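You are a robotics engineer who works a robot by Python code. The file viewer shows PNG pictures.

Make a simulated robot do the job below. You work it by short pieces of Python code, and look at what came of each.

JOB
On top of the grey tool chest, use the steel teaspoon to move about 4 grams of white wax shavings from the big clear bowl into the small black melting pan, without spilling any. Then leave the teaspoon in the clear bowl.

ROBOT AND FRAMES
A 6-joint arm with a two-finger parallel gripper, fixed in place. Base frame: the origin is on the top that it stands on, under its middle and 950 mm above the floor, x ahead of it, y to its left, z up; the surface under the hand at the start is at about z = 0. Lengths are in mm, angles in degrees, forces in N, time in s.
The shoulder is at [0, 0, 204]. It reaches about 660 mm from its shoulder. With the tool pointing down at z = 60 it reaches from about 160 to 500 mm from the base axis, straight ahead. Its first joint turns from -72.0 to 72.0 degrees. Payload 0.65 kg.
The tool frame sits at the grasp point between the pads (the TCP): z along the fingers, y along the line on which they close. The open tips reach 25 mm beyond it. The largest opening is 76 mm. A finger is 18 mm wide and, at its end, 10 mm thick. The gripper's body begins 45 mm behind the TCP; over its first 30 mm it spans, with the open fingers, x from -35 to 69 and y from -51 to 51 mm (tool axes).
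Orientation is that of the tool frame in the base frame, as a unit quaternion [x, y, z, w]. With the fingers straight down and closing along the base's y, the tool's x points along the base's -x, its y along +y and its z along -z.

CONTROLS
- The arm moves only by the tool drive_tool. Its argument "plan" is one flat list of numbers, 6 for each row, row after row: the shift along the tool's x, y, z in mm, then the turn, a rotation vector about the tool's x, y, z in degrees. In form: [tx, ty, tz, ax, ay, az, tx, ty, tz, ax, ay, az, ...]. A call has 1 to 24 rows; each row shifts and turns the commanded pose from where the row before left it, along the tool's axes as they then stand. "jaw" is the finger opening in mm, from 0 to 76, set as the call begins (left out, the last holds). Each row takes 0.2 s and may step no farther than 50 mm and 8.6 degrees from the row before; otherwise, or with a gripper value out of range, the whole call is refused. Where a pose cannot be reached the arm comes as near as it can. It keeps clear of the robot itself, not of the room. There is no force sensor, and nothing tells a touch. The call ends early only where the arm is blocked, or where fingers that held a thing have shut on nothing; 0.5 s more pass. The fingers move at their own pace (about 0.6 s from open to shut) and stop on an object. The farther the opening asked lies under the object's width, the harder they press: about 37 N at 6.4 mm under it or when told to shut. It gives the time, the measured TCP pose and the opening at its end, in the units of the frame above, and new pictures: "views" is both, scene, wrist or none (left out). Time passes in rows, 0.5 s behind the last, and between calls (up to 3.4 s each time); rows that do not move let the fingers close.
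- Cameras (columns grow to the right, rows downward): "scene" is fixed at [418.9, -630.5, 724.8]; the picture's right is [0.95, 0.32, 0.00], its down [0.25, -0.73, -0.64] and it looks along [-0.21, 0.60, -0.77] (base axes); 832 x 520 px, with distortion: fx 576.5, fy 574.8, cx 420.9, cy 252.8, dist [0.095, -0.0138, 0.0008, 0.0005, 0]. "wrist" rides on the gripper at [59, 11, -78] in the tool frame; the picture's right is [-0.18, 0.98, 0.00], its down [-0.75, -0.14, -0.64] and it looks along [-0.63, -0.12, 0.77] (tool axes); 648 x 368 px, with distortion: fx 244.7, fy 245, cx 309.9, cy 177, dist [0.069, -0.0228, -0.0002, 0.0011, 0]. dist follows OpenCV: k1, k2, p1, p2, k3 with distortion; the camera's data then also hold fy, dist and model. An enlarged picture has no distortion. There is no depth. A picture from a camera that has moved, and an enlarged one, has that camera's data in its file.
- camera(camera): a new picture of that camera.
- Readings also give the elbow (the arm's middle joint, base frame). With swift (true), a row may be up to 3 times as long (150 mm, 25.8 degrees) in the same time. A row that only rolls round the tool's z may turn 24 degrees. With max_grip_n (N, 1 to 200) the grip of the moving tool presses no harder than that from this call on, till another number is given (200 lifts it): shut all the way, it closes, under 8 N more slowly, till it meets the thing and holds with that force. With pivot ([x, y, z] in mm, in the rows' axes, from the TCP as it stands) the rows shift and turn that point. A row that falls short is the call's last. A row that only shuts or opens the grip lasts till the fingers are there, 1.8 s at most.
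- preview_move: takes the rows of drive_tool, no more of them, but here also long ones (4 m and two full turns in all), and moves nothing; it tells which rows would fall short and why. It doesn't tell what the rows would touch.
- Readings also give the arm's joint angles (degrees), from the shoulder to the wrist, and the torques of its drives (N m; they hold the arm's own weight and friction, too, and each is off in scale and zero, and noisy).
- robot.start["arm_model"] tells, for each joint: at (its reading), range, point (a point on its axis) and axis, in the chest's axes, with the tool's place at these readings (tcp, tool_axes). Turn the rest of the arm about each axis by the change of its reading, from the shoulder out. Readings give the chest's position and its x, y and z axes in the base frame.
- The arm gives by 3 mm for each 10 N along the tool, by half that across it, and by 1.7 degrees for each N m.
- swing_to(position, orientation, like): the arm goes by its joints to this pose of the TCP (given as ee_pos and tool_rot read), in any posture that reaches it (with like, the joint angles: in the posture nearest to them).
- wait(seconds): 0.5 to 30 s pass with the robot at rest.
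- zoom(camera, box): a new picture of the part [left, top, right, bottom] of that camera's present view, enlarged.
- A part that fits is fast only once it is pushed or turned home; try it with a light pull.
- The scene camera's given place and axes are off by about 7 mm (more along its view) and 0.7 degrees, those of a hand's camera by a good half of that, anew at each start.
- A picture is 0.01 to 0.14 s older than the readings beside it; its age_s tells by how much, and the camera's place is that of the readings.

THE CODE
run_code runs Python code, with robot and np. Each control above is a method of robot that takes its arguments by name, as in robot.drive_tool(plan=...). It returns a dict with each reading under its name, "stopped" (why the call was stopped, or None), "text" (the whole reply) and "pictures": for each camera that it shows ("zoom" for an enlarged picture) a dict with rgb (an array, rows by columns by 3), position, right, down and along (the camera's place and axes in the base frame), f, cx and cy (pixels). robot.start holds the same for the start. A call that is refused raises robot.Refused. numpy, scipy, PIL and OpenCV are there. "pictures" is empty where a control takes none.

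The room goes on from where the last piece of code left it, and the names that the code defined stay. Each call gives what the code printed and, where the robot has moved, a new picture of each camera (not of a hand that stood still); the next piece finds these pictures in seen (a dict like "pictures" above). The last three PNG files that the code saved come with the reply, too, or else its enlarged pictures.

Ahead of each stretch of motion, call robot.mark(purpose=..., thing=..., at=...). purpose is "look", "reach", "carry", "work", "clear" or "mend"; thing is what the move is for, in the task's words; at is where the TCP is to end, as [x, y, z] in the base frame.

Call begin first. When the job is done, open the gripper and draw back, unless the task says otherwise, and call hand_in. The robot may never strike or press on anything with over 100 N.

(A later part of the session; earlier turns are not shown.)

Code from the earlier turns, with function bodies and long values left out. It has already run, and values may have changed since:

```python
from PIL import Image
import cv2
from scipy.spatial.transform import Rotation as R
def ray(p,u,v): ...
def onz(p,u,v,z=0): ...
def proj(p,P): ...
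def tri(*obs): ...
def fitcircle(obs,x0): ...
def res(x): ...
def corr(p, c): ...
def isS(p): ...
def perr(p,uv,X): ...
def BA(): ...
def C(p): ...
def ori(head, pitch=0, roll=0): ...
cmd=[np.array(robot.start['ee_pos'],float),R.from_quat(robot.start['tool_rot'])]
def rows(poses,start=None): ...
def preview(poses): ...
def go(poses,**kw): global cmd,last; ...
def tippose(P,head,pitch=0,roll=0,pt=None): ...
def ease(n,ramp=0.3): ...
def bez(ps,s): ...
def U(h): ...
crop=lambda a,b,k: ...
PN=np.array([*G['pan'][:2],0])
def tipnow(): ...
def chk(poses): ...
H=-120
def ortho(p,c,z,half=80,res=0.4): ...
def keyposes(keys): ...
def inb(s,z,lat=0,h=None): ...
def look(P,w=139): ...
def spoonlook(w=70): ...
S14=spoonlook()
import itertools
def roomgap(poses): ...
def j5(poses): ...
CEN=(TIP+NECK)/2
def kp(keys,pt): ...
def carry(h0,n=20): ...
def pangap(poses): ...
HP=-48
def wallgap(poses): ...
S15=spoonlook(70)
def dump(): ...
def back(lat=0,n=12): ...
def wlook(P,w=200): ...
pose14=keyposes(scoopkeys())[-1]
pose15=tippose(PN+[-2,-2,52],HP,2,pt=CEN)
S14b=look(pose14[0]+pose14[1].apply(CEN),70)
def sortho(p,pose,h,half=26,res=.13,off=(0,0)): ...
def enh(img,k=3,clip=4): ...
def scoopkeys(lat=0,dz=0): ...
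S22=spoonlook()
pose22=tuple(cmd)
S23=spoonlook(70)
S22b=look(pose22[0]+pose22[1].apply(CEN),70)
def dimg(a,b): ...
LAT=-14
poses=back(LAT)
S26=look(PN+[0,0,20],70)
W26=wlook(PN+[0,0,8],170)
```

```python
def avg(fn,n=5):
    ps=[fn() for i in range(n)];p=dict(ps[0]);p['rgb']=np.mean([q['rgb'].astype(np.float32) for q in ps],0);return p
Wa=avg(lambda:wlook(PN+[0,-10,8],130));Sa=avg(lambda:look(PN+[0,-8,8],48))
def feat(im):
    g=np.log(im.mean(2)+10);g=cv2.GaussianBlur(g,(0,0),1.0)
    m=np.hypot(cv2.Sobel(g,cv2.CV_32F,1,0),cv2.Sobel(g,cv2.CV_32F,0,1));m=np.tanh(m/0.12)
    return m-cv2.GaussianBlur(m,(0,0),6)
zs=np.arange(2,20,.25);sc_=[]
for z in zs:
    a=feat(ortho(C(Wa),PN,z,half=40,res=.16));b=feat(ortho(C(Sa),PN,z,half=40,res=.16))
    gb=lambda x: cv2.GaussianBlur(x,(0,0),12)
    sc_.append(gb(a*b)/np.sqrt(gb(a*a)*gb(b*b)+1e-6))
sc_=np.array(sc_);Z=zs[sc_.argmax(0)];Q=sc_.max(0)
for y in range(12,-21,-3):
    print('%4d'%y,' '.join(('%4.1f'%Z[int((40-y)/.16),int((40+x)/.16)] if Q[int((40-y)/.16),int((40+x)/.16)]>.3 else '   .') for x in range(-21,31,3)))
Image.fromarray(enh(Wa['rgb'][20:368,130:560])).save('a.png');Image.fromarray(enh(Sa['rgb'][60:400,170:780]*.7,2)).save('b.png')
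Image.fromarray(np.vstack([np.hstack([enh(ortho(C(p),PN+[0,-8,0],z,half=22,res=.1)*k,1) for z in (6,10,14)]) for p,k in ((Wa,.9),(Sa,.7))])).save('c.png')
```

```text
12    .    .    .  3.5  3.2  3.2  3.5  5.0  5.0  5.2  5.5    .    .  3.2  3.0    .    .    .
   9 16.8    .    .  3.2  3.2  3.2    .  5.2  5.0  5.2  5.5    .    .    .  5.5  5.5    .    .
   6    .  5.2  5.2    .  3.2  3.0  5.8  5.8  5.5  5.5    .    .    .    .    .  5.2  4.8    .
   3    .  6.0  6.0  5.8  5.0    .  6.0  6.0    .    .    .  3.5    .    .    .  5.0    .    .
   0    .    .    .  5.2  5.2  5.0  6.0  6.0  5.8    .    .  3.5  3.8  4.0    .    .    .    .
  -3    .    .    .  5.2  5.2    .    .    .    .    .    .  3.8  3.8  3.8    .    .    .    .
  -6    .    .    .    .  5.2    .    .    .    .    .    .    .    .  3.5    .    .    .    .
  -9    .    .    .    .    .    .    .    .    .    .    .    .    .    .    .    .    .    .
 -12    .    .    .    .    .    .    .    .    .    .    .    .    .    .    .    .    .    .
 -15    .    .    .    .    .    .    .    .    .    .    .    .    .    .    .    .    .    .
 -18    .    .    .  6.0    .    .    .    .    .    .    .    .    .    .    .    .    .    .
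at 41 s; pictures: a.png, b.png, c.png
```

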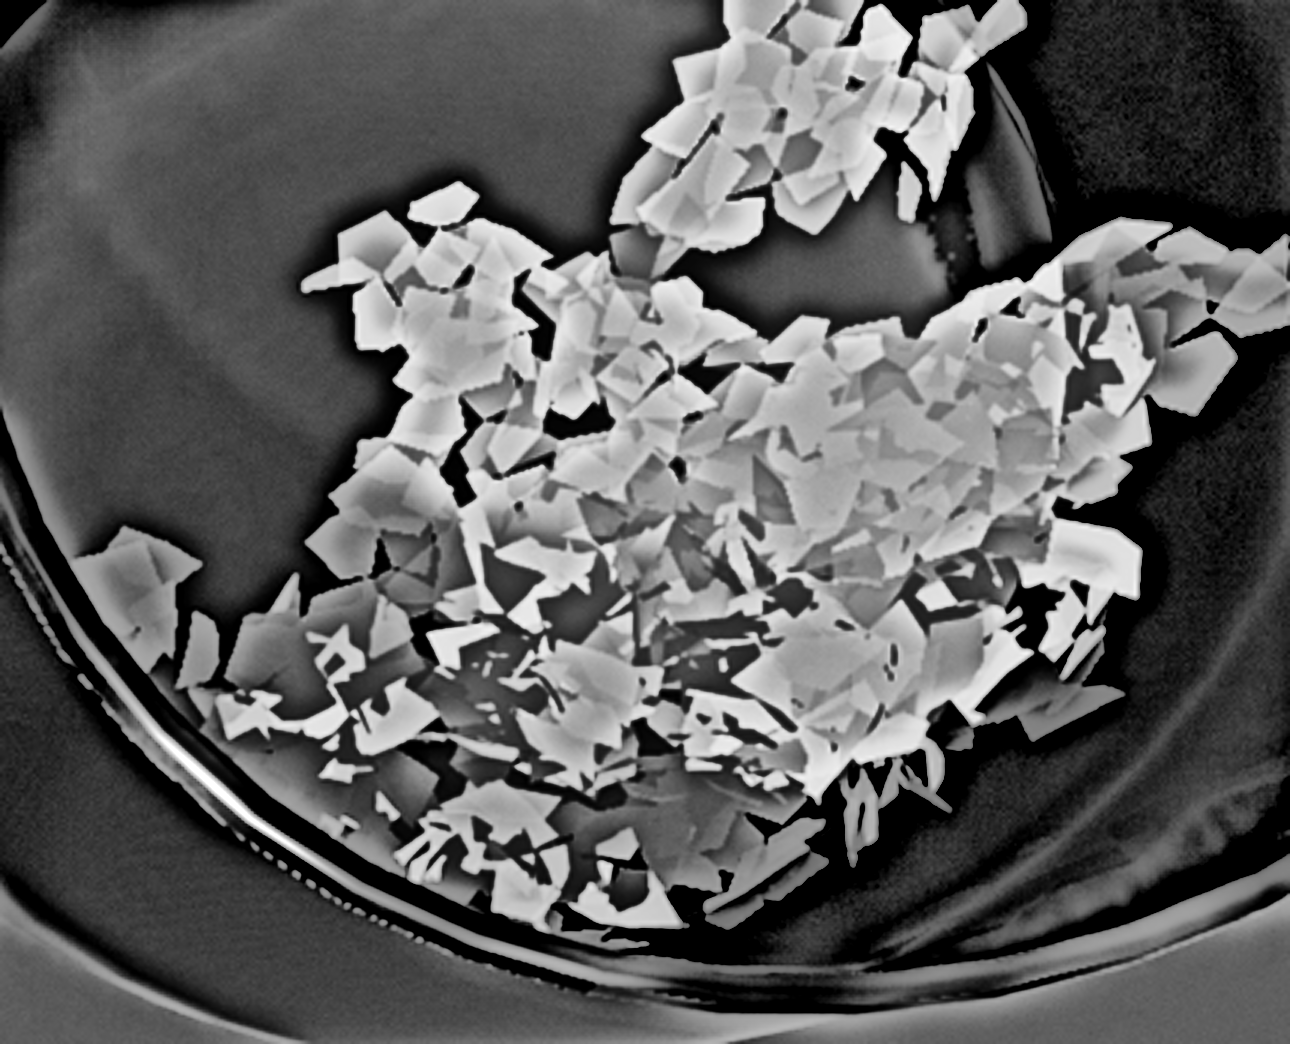

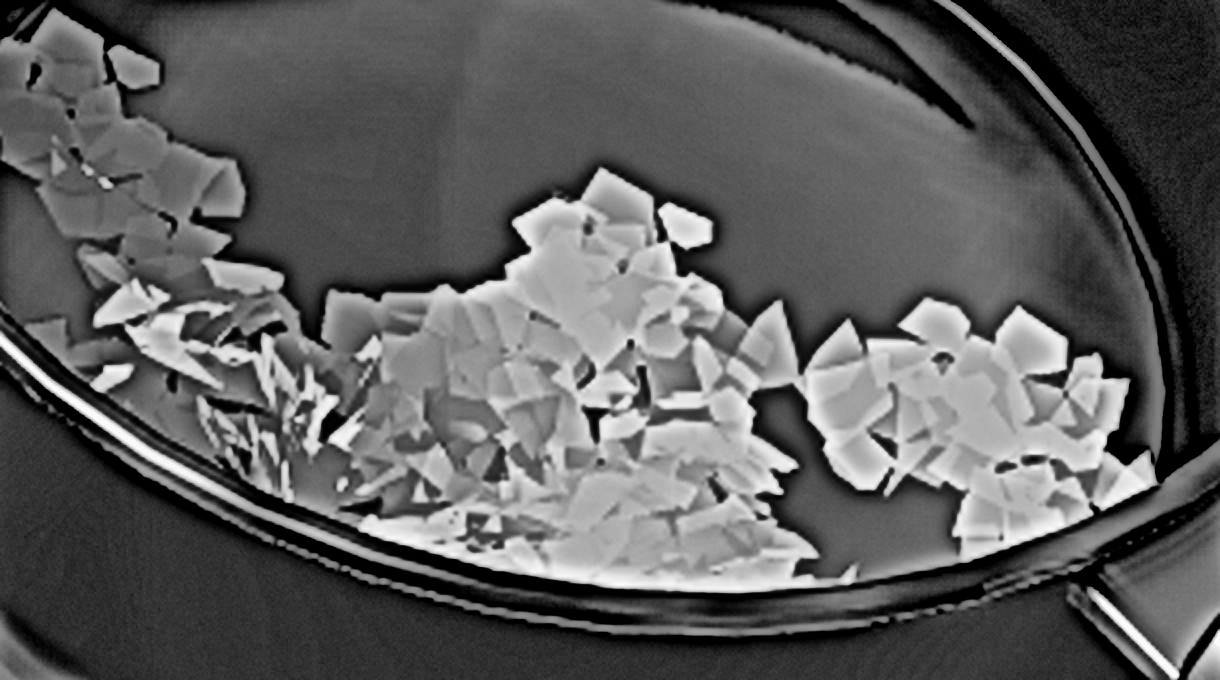

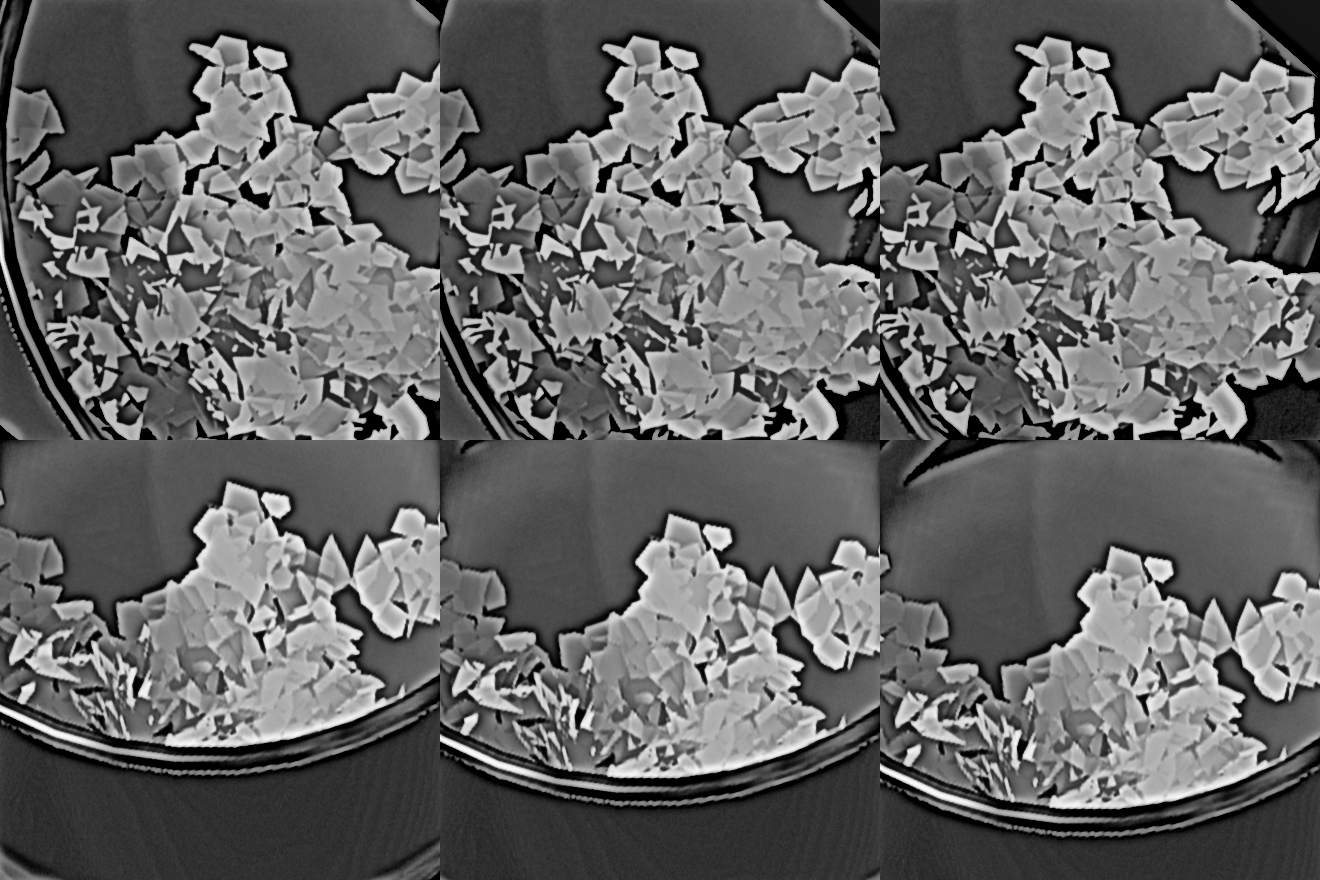

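```python
FL=[[(165,95),(203,47),(272,92),(272,130),(200,130)],[(55,122),(130,85),(165,100),(160,165),(100,175)],[(165,165),(185,125),(265,130),(270,160),(225,185)],
[(282,110),(300,100),(357,135),(355,160),(310,170)],[(88,185),(110,168),(205,180),(220,255),(140,280),(110,270)],[(230,190),(290,158),(300,212),(230,210)],
[(215,212),(300,215),(295,255),(238,282)],[(285,275),(305,220),(335,210),(368,245),(350,293)],[(140,282),(215,260),(222,295),(212,318)]]
rng=np.random.default_rng(0)
FL=[np.array([[(u-215)/30*1.0,-(v-185)/30/.8,0] for u,v in f]) for f in FL]
def tuft(c,tilt=40):
    Rr=R.from_rotvec(np.r_[rng.normal(0,tilt*.75,2),0],degrees=True)*R.from_euler('z',rng.uniform(0,360),degrees=True);o=[]
    for f in FL:
        m=f.mean(0);g=R.from_rotvec(np.r_[rng.normal(0,15,2),0],degrees=True).apply(f-m)*1.05+m+[0,0,rng.normal(0,.5)]
        o.append(Rr.apply(g)+c)
    return o
def render(p,polys,base=None):
    im=np.zeros(p['rgb'].shape[:2],np.uint8) if base is None else base.copy()
    for f in sorted(polys,key=lambda f:-np.linalg.norm(f.mean(0)-p['position'])):
        n=np.cross(f[1]-f[0],f[2]-f[0]);n/=np.linalg.norm(n)
        cv2.fillPoly(im,[np.round(proj(p,f)*16).astype(np.int32)],int(150+100*abs(n@[-.65,-.2,.73])),shift=4)
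    return im
def heap(h,a=17,b=10.5,d=4.):
    g=np.array(list(itertools.product(np.arange(-7,8),repeat=3)))*d+rng.uniform(0,d,3)
    g=R.random(random_state=rng).apply(g)+rng.normal(0,.4,g.shape)
    q=(g[:,0]/a)**2+(g[:,1]/b)**2
    return g[(q<1)&(g[:,2]>-4.5*(1-q))&(g[:,2]<h*np.sqrt(np.maximum(0,1-q)))]
def spoonmask(p,pose):
    t=np.linspace(0,6.283,60);E=pose[0]+pose[1].apply(CEN+np.stack([17.6*np.cos(t),11*np.sin(t),.9*np.cos(t)],1))
    im=np.zeros(p['rgb'].shape[:2],np.uint8);cv2.fillPoly(im,[np.round(proj(p,E)).astype(np.int32)],80);return im
from scipy import ndimage as ni
def stats(mask,p,pose,off=(0,0)):
    c=proj(p,pose[0]+pose[1].apply(CEN))[0]+off;k=np.linalg.norm(pose[0]+pose[1].apply(CEN)-p['position'])/p['f']
    ys,xs=np.nonzero(mask);return np.array([mask.sum()*k*k,-(ys.mean()-c[1])*k])
def clean(m):
    m=ni.binary_fill_holes(ni.binary_closing(m,iterations=2));l,n=ni.label(m);return l==np.argmax(np.bincount(l.ravel())[1:])+1
m14=ni.binary_erosion(clean(dimg(S14,S14b)>30));m14[:,572:]=0
m22=ni.binary_erosion(clean(dimg(S22,S22b)>30));m22[:205,535:]=0
print('obs1',stats(m14,C(S14),pose14,(7,-1)),'obs2',stats(m22,C(S22),pose22,(7,-1)))
for nm,p in (('1b',S15),('2b',S23)):
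    m=(p['rgb'].min(2)>175);m[:100]=0;m[375:]=0;m[:,545:]=0;m[:,:270]=0
    m=clean(m|np.roll(spoonmask(C(p),pose15)>0,(-2,-3),(0,1)));print(nm,stats(m,C(p),pose15,(-3,-2)))
ims=[]
for h in (2,4,6,8,10,12):
    r=[]
    for k in range(6):
        g=heap(h);row=[len(g)*.064];tf=[f for c in g for f in tuft(c)];pair=[]
        for p,pose in ((C(S14),pose14),(C(S15),pose15)):
            polys=[pose[0]+pose[1].apply(CEN+f*[1,-1,-1]) for f in tf]
            im=render(p,polys,spoonmask(p,pose));row+=list(stats(clean(im>0),p,pose));pair.append(im[90:410,260:590])
        r.append(row)
    ims.append(np.vstack(pair));print(h,np.mean(r,0))
Image.fromarray(np.hstack(ims[:5])).save('a.png')
```

```text
obs1 [766.45   2.32] obs2 [636.01   1.38]
1b [684.18   1.68]
2b [528.55   0.13]
2 [  1.94 550.65  -0.23 582.1   -0.17]
4 [  2.84 610.06   0.23 623.11   0.05]
6 [  3.38 630.71   0.59 617.55   0.26]
8 [  4.44 673.56   0.88 676.14   0.82]
10 [  5.02 689.     1.47 713.91   1.18]
12 [  5.75 718.83   1.56 730.1    1.68]
at 41 s; pictures: a.png
```

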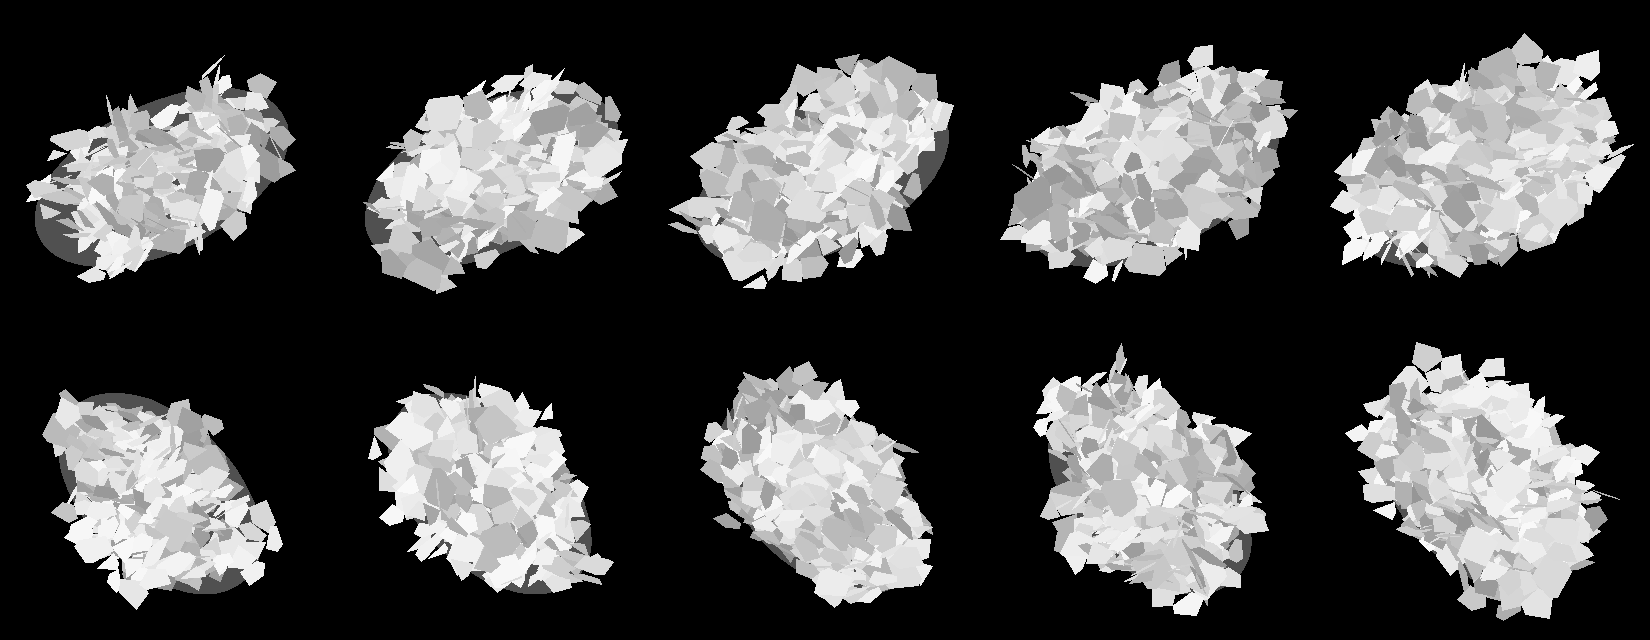

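```python
poses=keyposes(scoopkeys(LAT));chk(poses);print(wallgap(poses))
assert min(wallgap(poses))>=4
robot.mark(purpose='work',thing='scoop white wax shavings with the teaspoon',at=[float(v) for v in poses[-1][0]])
go(poses)
S27=robot.zoom(camera='scene',box=[315,190,455,310])['pictures']['zoom']
S28=spoonlook();pose28=tuple(cmd)
```

```text
22 max 7.7 3.5 every row is in reach
[31, 27, 25, 22, 17, 13, 12, 12, 7, 6, 6, 6, 6, 6, 6, 6, 6, 7, 9, 10, 12, 12]
t 45.9 stopped None pos [217.5, -78.0, 89.3] err [-0.87 -0.08  1.17] [-0.18  0.15 -0.16] open 6.8 q [21.4, -0.8, 0.0, 138.2, 2.1, 89.6, 98.5] tq [0.24, -3.03, 0.26, -3.11, 0.09, -0.01, 0.0]
pred tip,neck [309.91 333.32 534.18 196.75]
at 46 s; pictures: scene, wrist, 130_zoom.png, 131_zoom.png
```

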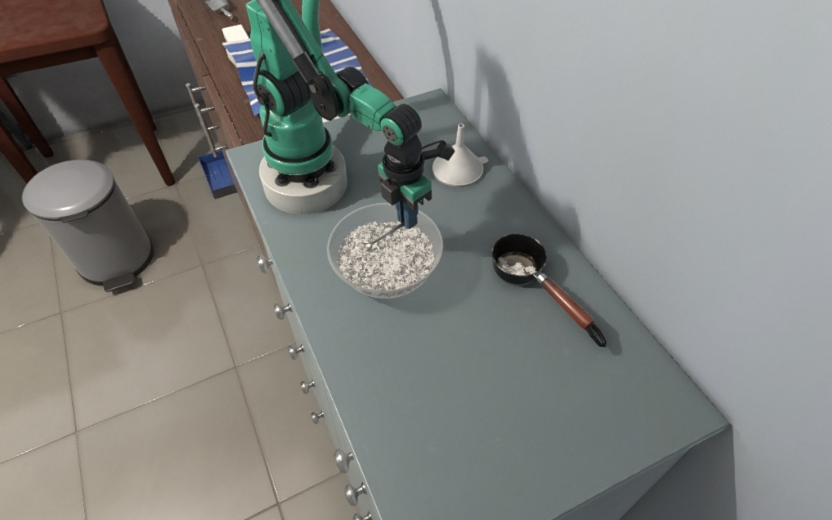

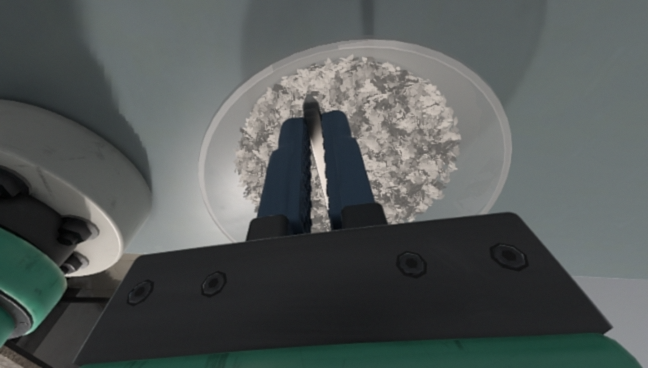

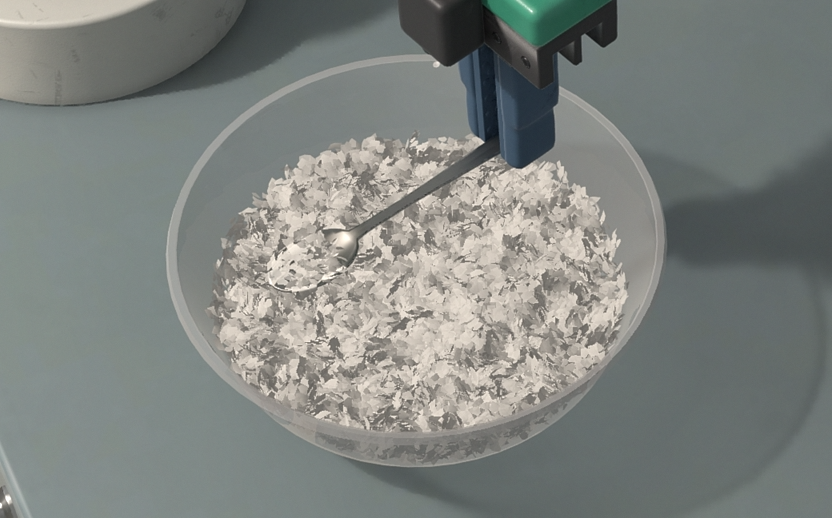

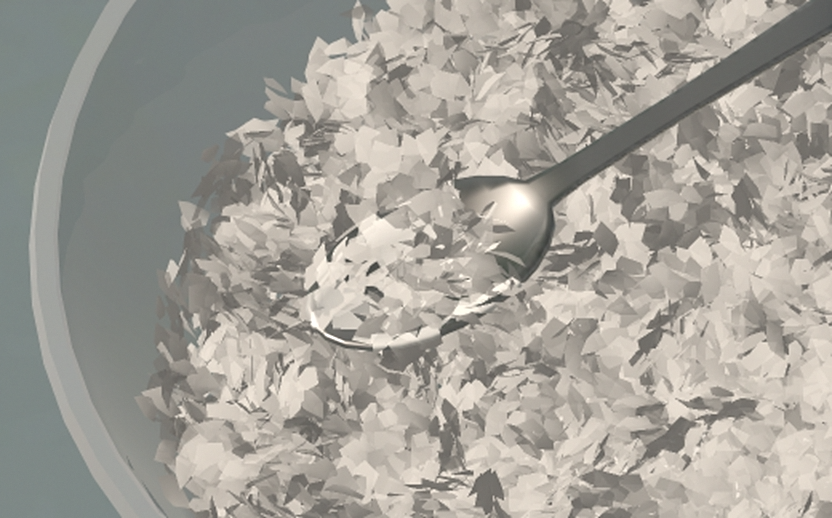

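```python
poses=carry(H,22);chk(poses)
assert min(roomgap(poses))>30 and min(wallgap(poses))>5 and min(pangap(poses))>8
robot.mark(purpose='carry',thing='spoonful of wax shavings to the small black melting pan',at=[float(v) for v in poses[-1][0]])
go(poses)
S29=spoonlook(70)
S28b=look(pose28[0]+pose28[1].apply(CEN),70)
S30=robot.zoom(camera='scene',box=[410,200,570,300])['pictures']['zoom']
Image.fromarray(dimg(S28,S28b)).save('a.png');Image.fromarray(np.vstack([S29['rgb'],S30['rgb']])).save('b.png')
Image.fromarray(enh(S29['rgb'][90:410,250:560].astype(float)*.7)).save('c.png')
m=ni.binary_erosion(clean(dimg(S28,S28b)>30));m[:200,540:]=0;print(stats(m,C(S28),pose28,(6,-3)))
```

```text
22 max 12.3 4.6 every row is in reach
t 50.6 stopped None pos [330.8, 2.1, 76.1] err [-1.11 -1.68  1.68] [ 0.17 -0.2   0.16] open 6.8 q [0.1, 27.4, 0.0, 134.5, 1.2, 91.4, 48.1] tq [-0.39, -5.66, 0.17, -3.13, 0.02, 0.06, 0.0]
pred tip,neck [485.24 358.86 354.05 166.57]
[598.44   1.08]
at 51 s; pictures: scene, wrist, a.png, b.png, c.png
```

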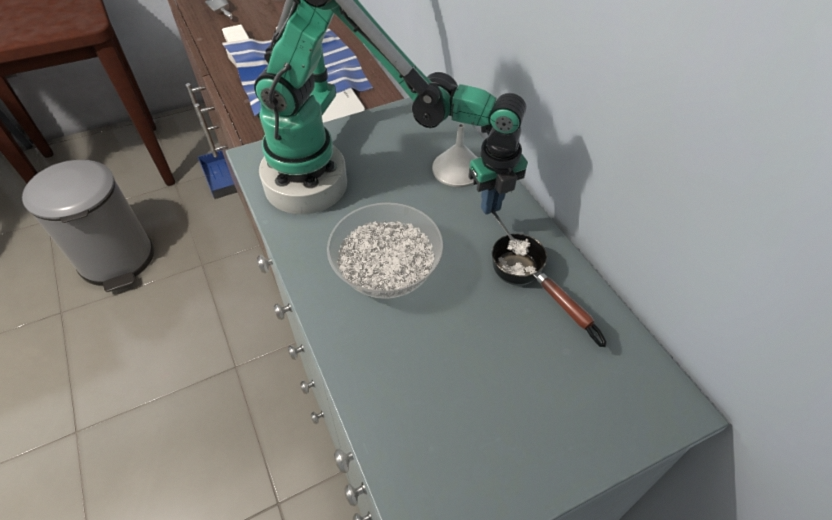

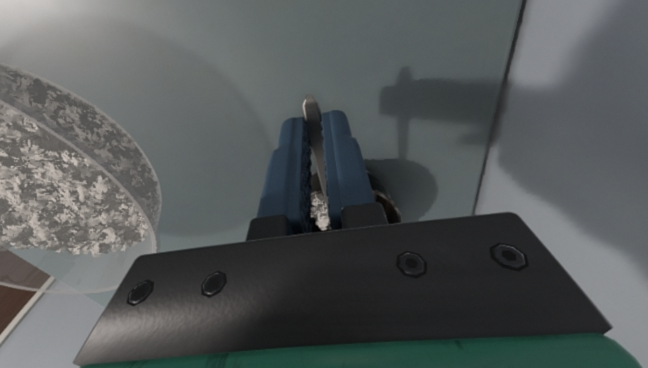

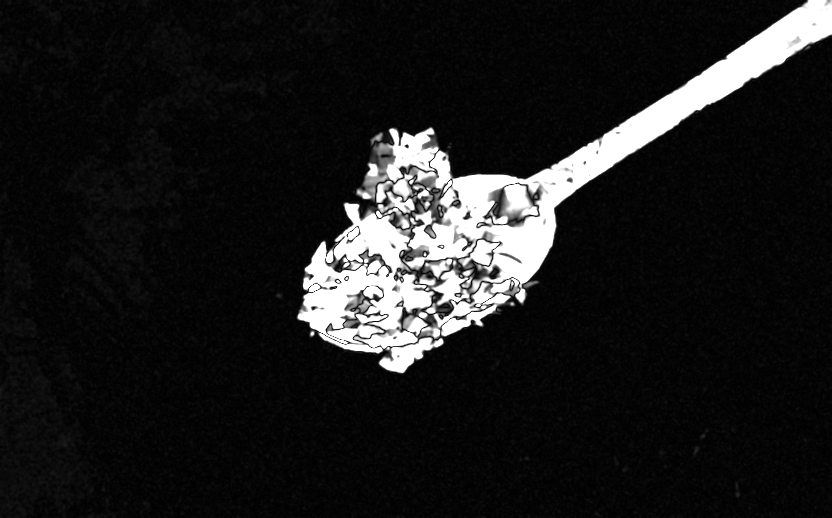

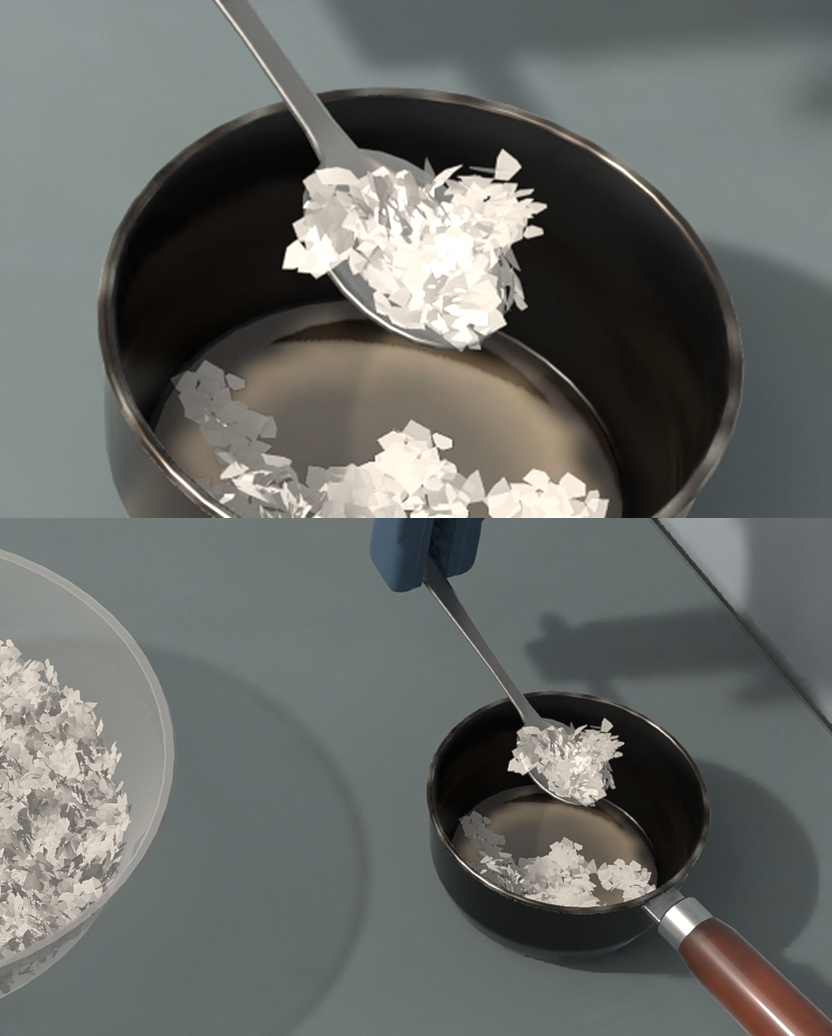

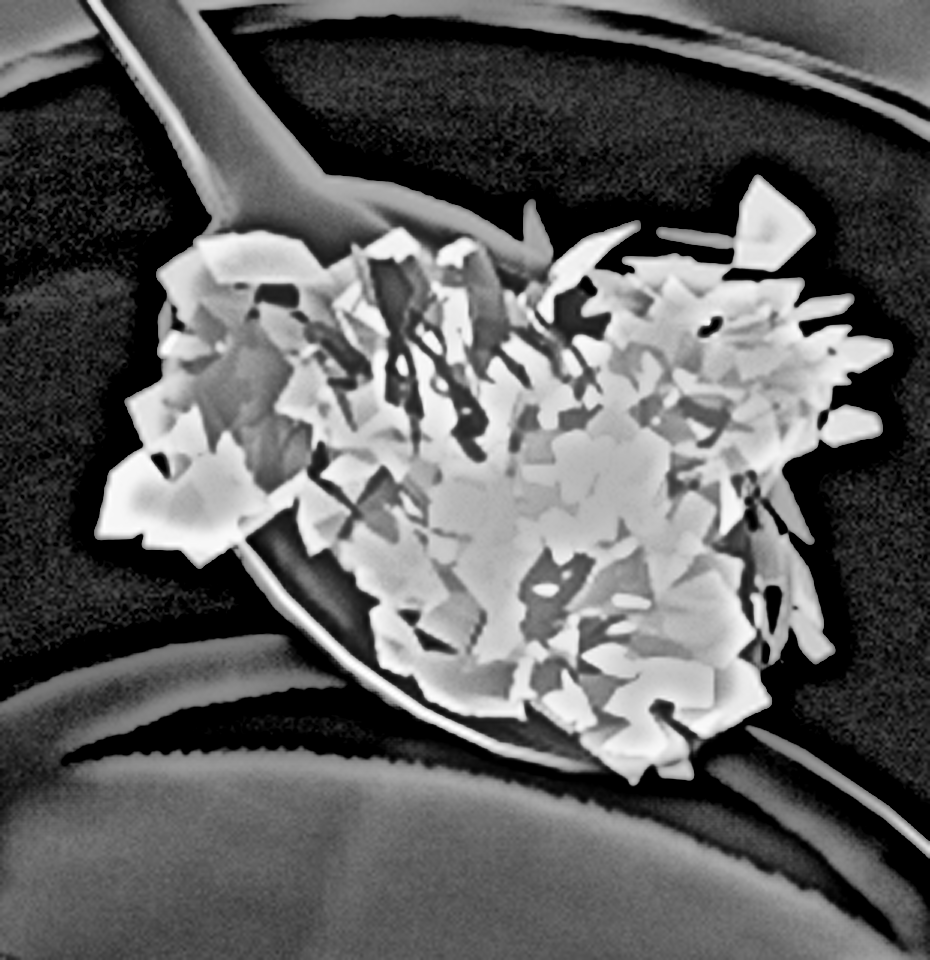

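```python
dk=[[0,*(PN+[-2,-2,52]),HP,2,0],[3,*(PN+[-4,7,45]),-52,16,0],[7,*(PN+[-5,16,37]),-69,37,0],[11,*(PN+[-2,18,37]),-92,56,0],[15,*(PN+[0,18,39]),-113,74,0],[16,*(PN+[0,18,40]),-115,76,0]]
poses=kp(dk,CEN);chk(poses);print(roomgap(poses),pangap(poses),j5(poses))
assert min(roomgap(poses))>25 and min(pangap(poses))>8 and max(j5(poses))<113
robot.mark(purpose='work',thing='tip the wax shavings into the small black melting pan',at=[float(v) for v in poses[-1][0]])
go(poses)
S31=look(PN+[0,0,25],80)
```

```text
16 max 9.5 7.9 every row is in reach
[52, 48, 44, 40, 36, 31, 29, 29, 32, 39, 43, 46, 50, 56, 61, 64] [14, 15, 15, 14, 13, 12, 13, 14, 15, 16, 17, 18, 20, 20, 21, 21] [94, 98, 101, 104, 106, 108, 109, 109, 108, 107, 105, 103, 100, 98, 96, 94]
t 54.3 stopped None pos [393.9, -41.1, 132.1] err [-0.82 -1.67  0.32] [-0.16 -0.11 -0.05] open 6.8 q [29.7, 50.1, 0.0, 142.7, 75.8, 94.4, 88.8] tq [-0.37, -7.71, 0.12, -2.91, 0.67, -0.06, -0.02]
at 54 s; pictures: scene, wrist, 141_zoom.png
```

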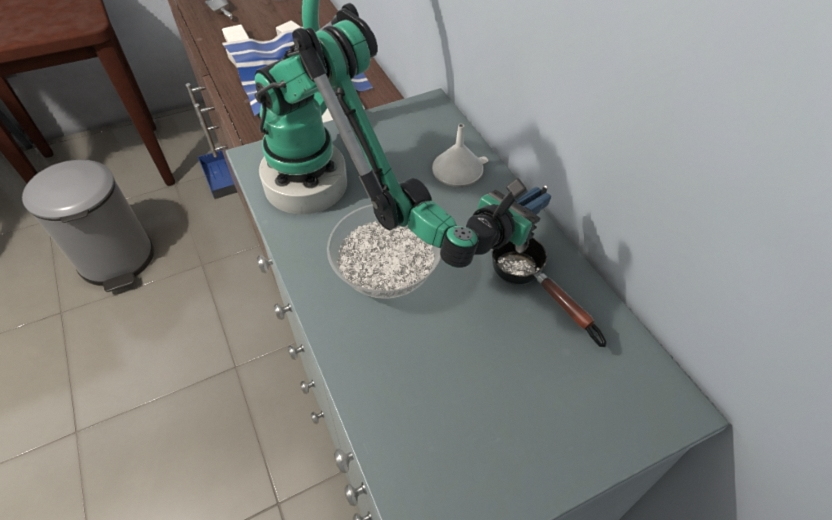

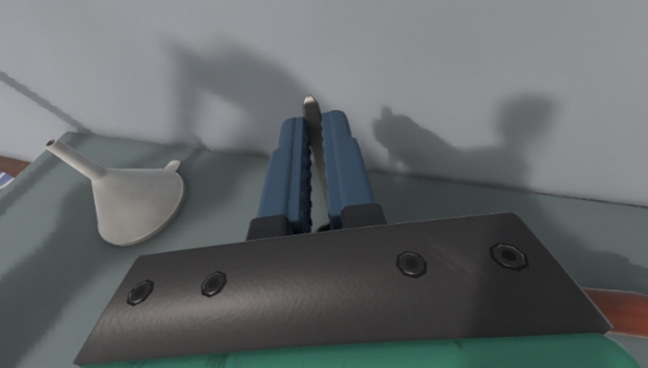

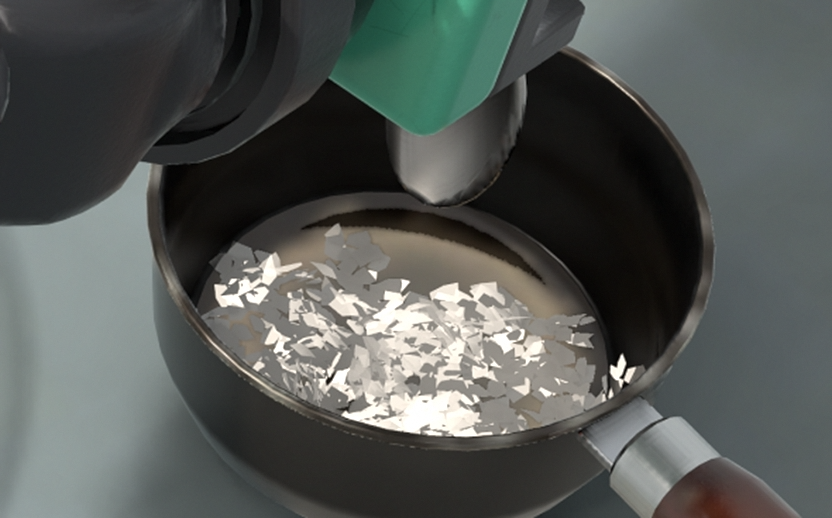

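```python
LAT=4
poses=back(LAT);chk(poses)
assert min(roomgap(poses))>25 and min(pangap(poses))>8 and min(wallgap(poses))>10
robot.mark(purpose='carry',thing='steel teaspoon back to the big clear bowl',at=[float(v) for v in poses[-1][0]])
go(poses)
S32=avg(lambda:look(PN+[0,0,12],54))
W32=avg(lambda:wlook(PN+[0,-3,8],160))
Image.fromarray(enh(S32['rgb'][80:450,90:780]*.7,2)).save('a.png')
Image.fromarray(enh(W32['rgb'][20:368,130:580])).save('b.png')
Image.fromarray(np.hstack([ortho(C(W32),PN,7,half=45,res=.15),ortho(C(S32),PN,7,half=45,res=.15)]).astype(np.uint8)).save('c.png')
```

```text
12 max 25.1 4.9 every row is in reach
t 57.2 stopped None pos [245.9, -58.9, 136.4] err [-1.97 -1.67  0.93] [-0.04 -0.17  0.03] open 6.8 q [36.9, -0.3, 0.0, 133.5, 37.6, 94.2, 84.6] tq [0.48, -3.2, 0.28, -3.53, 0.49, 0.13, -0.04]
at 57 s; pictures: scene, wrist, a.png, b.png, c.png
```

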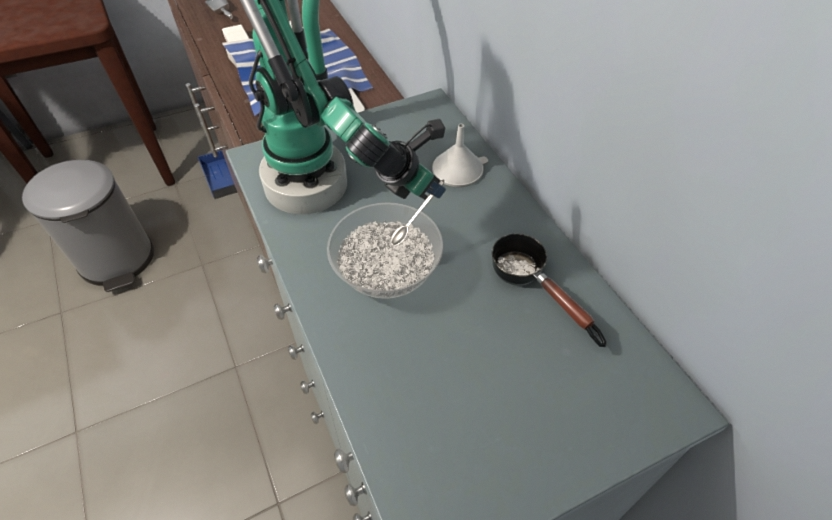

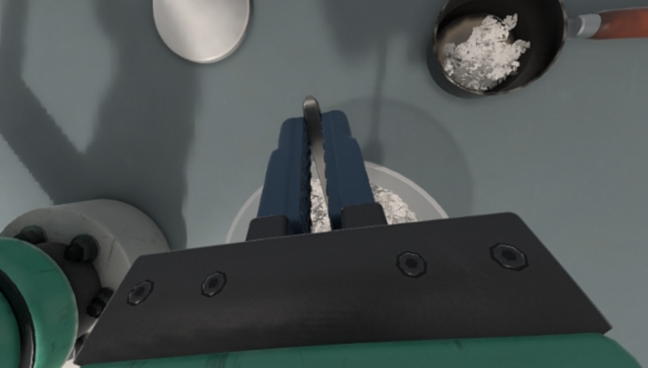

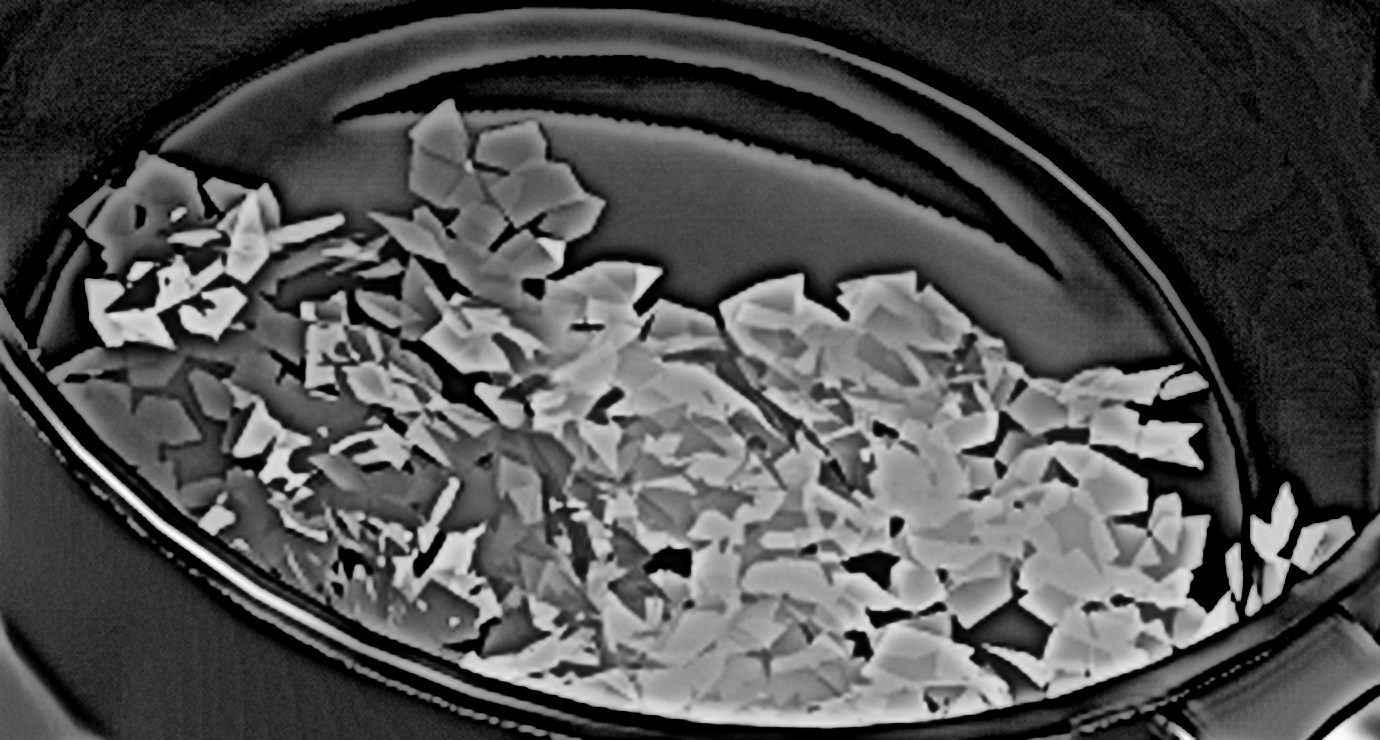

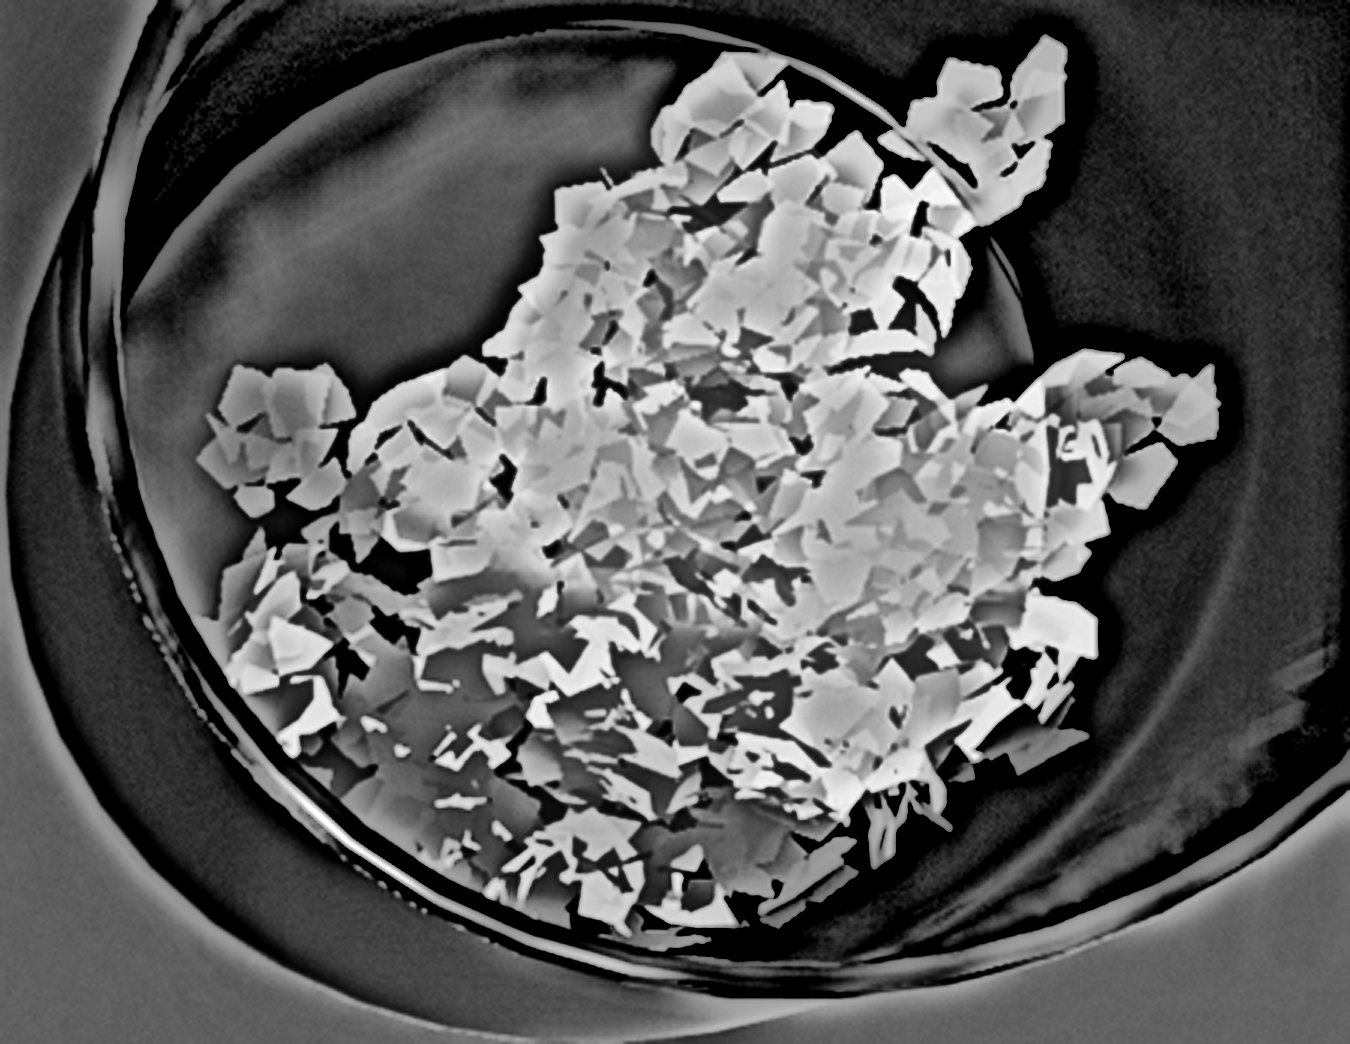

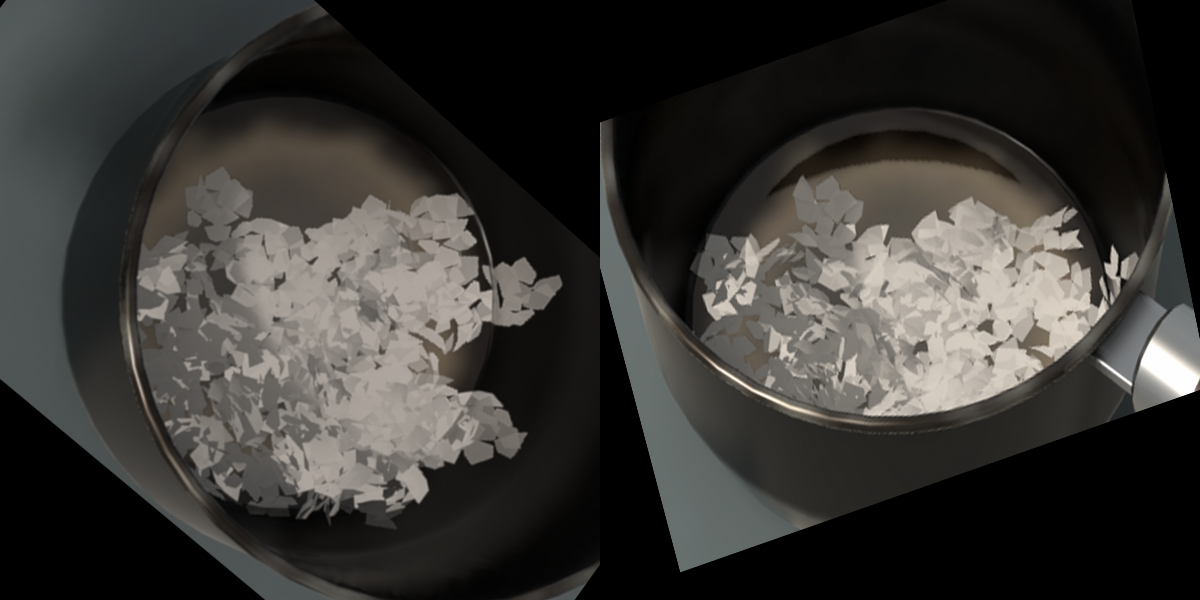

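```python
keys=[[i,*inb(s,z,l),H,pt] for i,s,z,pt,l in [(0,-12,55,38,LAT),(1,-8,55,36,LAT),(5,34,51,18,2),(8,55,43,8,0),(10,58,35.5,6,0),(11,58,33.5,5.5,0)]]
poses=keyposes(keys);chk(poses);print(wallgap(poses),poses[-1][0]+poses[-1][1].apply([0,0,25]))
assert min(wallgap(poses))>=4
robot.mark(purpose='carry',thing='lay the steel teaspoon in the big clear bowl',at=[float(v) for v in poses[-1][0]])
go(poses)
S33=robot.zoom(camera='scene',box=[325,205,445,300])['pictures']['zoom']
W33=robot.zoom(camera='wrist',box=[220,60,420,180])['pictures']['zoom']
```

```text
11 max 11.5 5.1 every row is in reach
[36, 35, 32, 25, 20, 13, 10, 10, 9, 8, 7] [226.49 -86.25  37.2 ]
t 59.7 stopped None pos [224.9, -89.6, 64.3] err [-0.4  -1.28  2.21] [-0.02  0.04 -0.06] open 6.8 q [25.4, 10.6, 0.0, 149.1, 5.4, 89.5, 94.5] tq [-0.26, -4.01, 0.26, -2.98, 0.06, -0.05, 0.04]
at 60 s; pictures: scene, wrist, 163_zoom.png, 164_zoom.png
```

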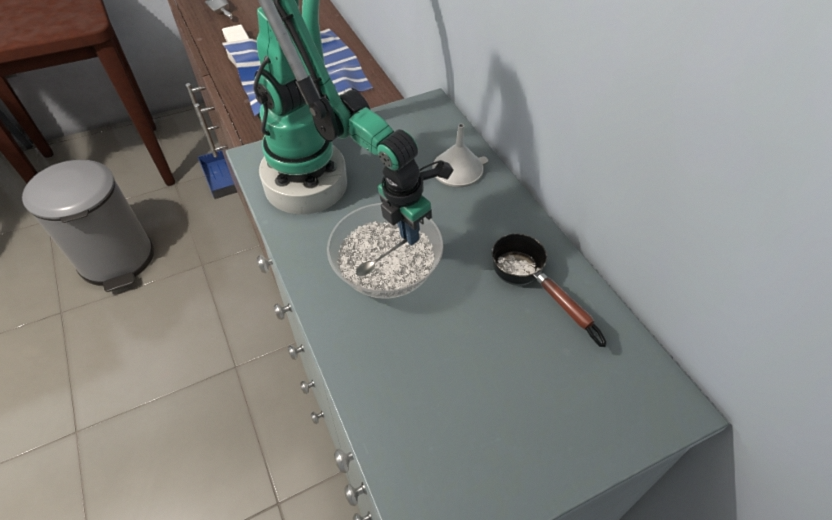

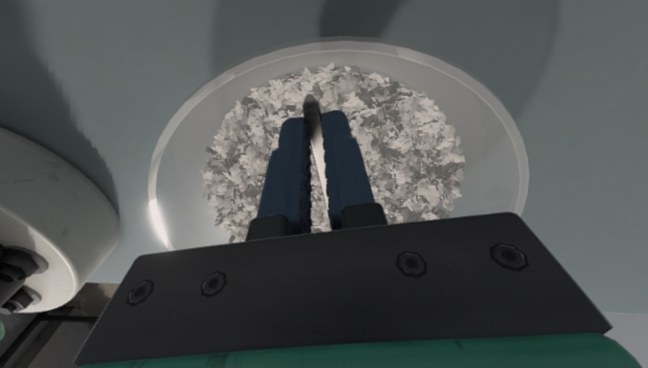

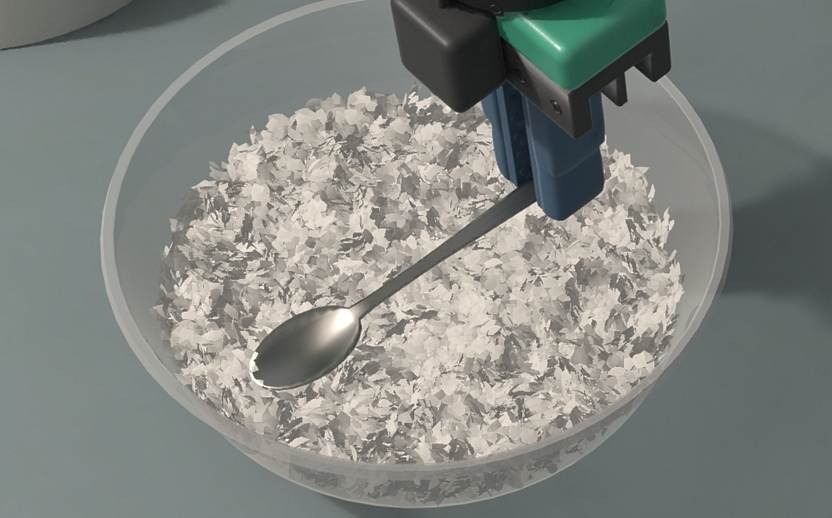

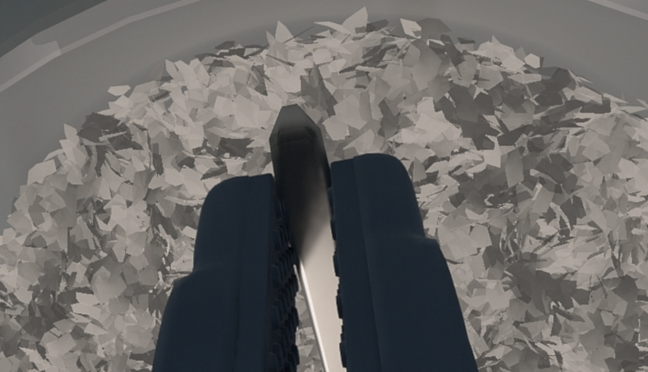

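```python
p0=cmd[0].copy();pe=p0+[22,22,140]
poses=[(bez([p0,p0+[0,0,80],pe],s),ori(H,5.5*(1-s))) for s in ease(7)]
chk(poses);print(roomgap(poses))
robot.mark(purpose='clear',thing='steel teaspoon',at=[float(v) for v in pe])
go([tuple(cmd)],jaw=28)
go(poses)
robot.zoom(camera='scene',box=[315,190,455,310]);robot.zoom(camera='scene',box=[290,150,630,360]);look(PN+[0,0,20],110)
```

```text
7 max 27.1 1.0 every row is in reach
[144, 142, 137, 130, 121, 111, 107]
t 64.5 stopped None pos [225.0, -89.5, 64.5] err [-0.3  -1.18  2.41] [-0.02  0.04 -0.06] open 27.6 q [25.4, 10.6, 0.0, 149.1, 5.5, 89.5, 94.5] tq [0.02, -3.75, 0.33, -2.66, 0.13, 0.02, 0.0]
t 66.5 stopped None pos [246.7, -65.6, 202.9] err [-0.6   0.72  0.81] [-0.2  -0.11 -0.  ] open 27.6 q [14.9, -12.2, 0.0, 98.7, -0.1, 89.9, 105.0] tq [0.48, -2.9, 0.24, -3.75, 0.11, -0.04, -0.04]
at 67 s; pictures: scene, wrist, 169_zoom.png, 170_zoom.png, 171_zoom.png
```

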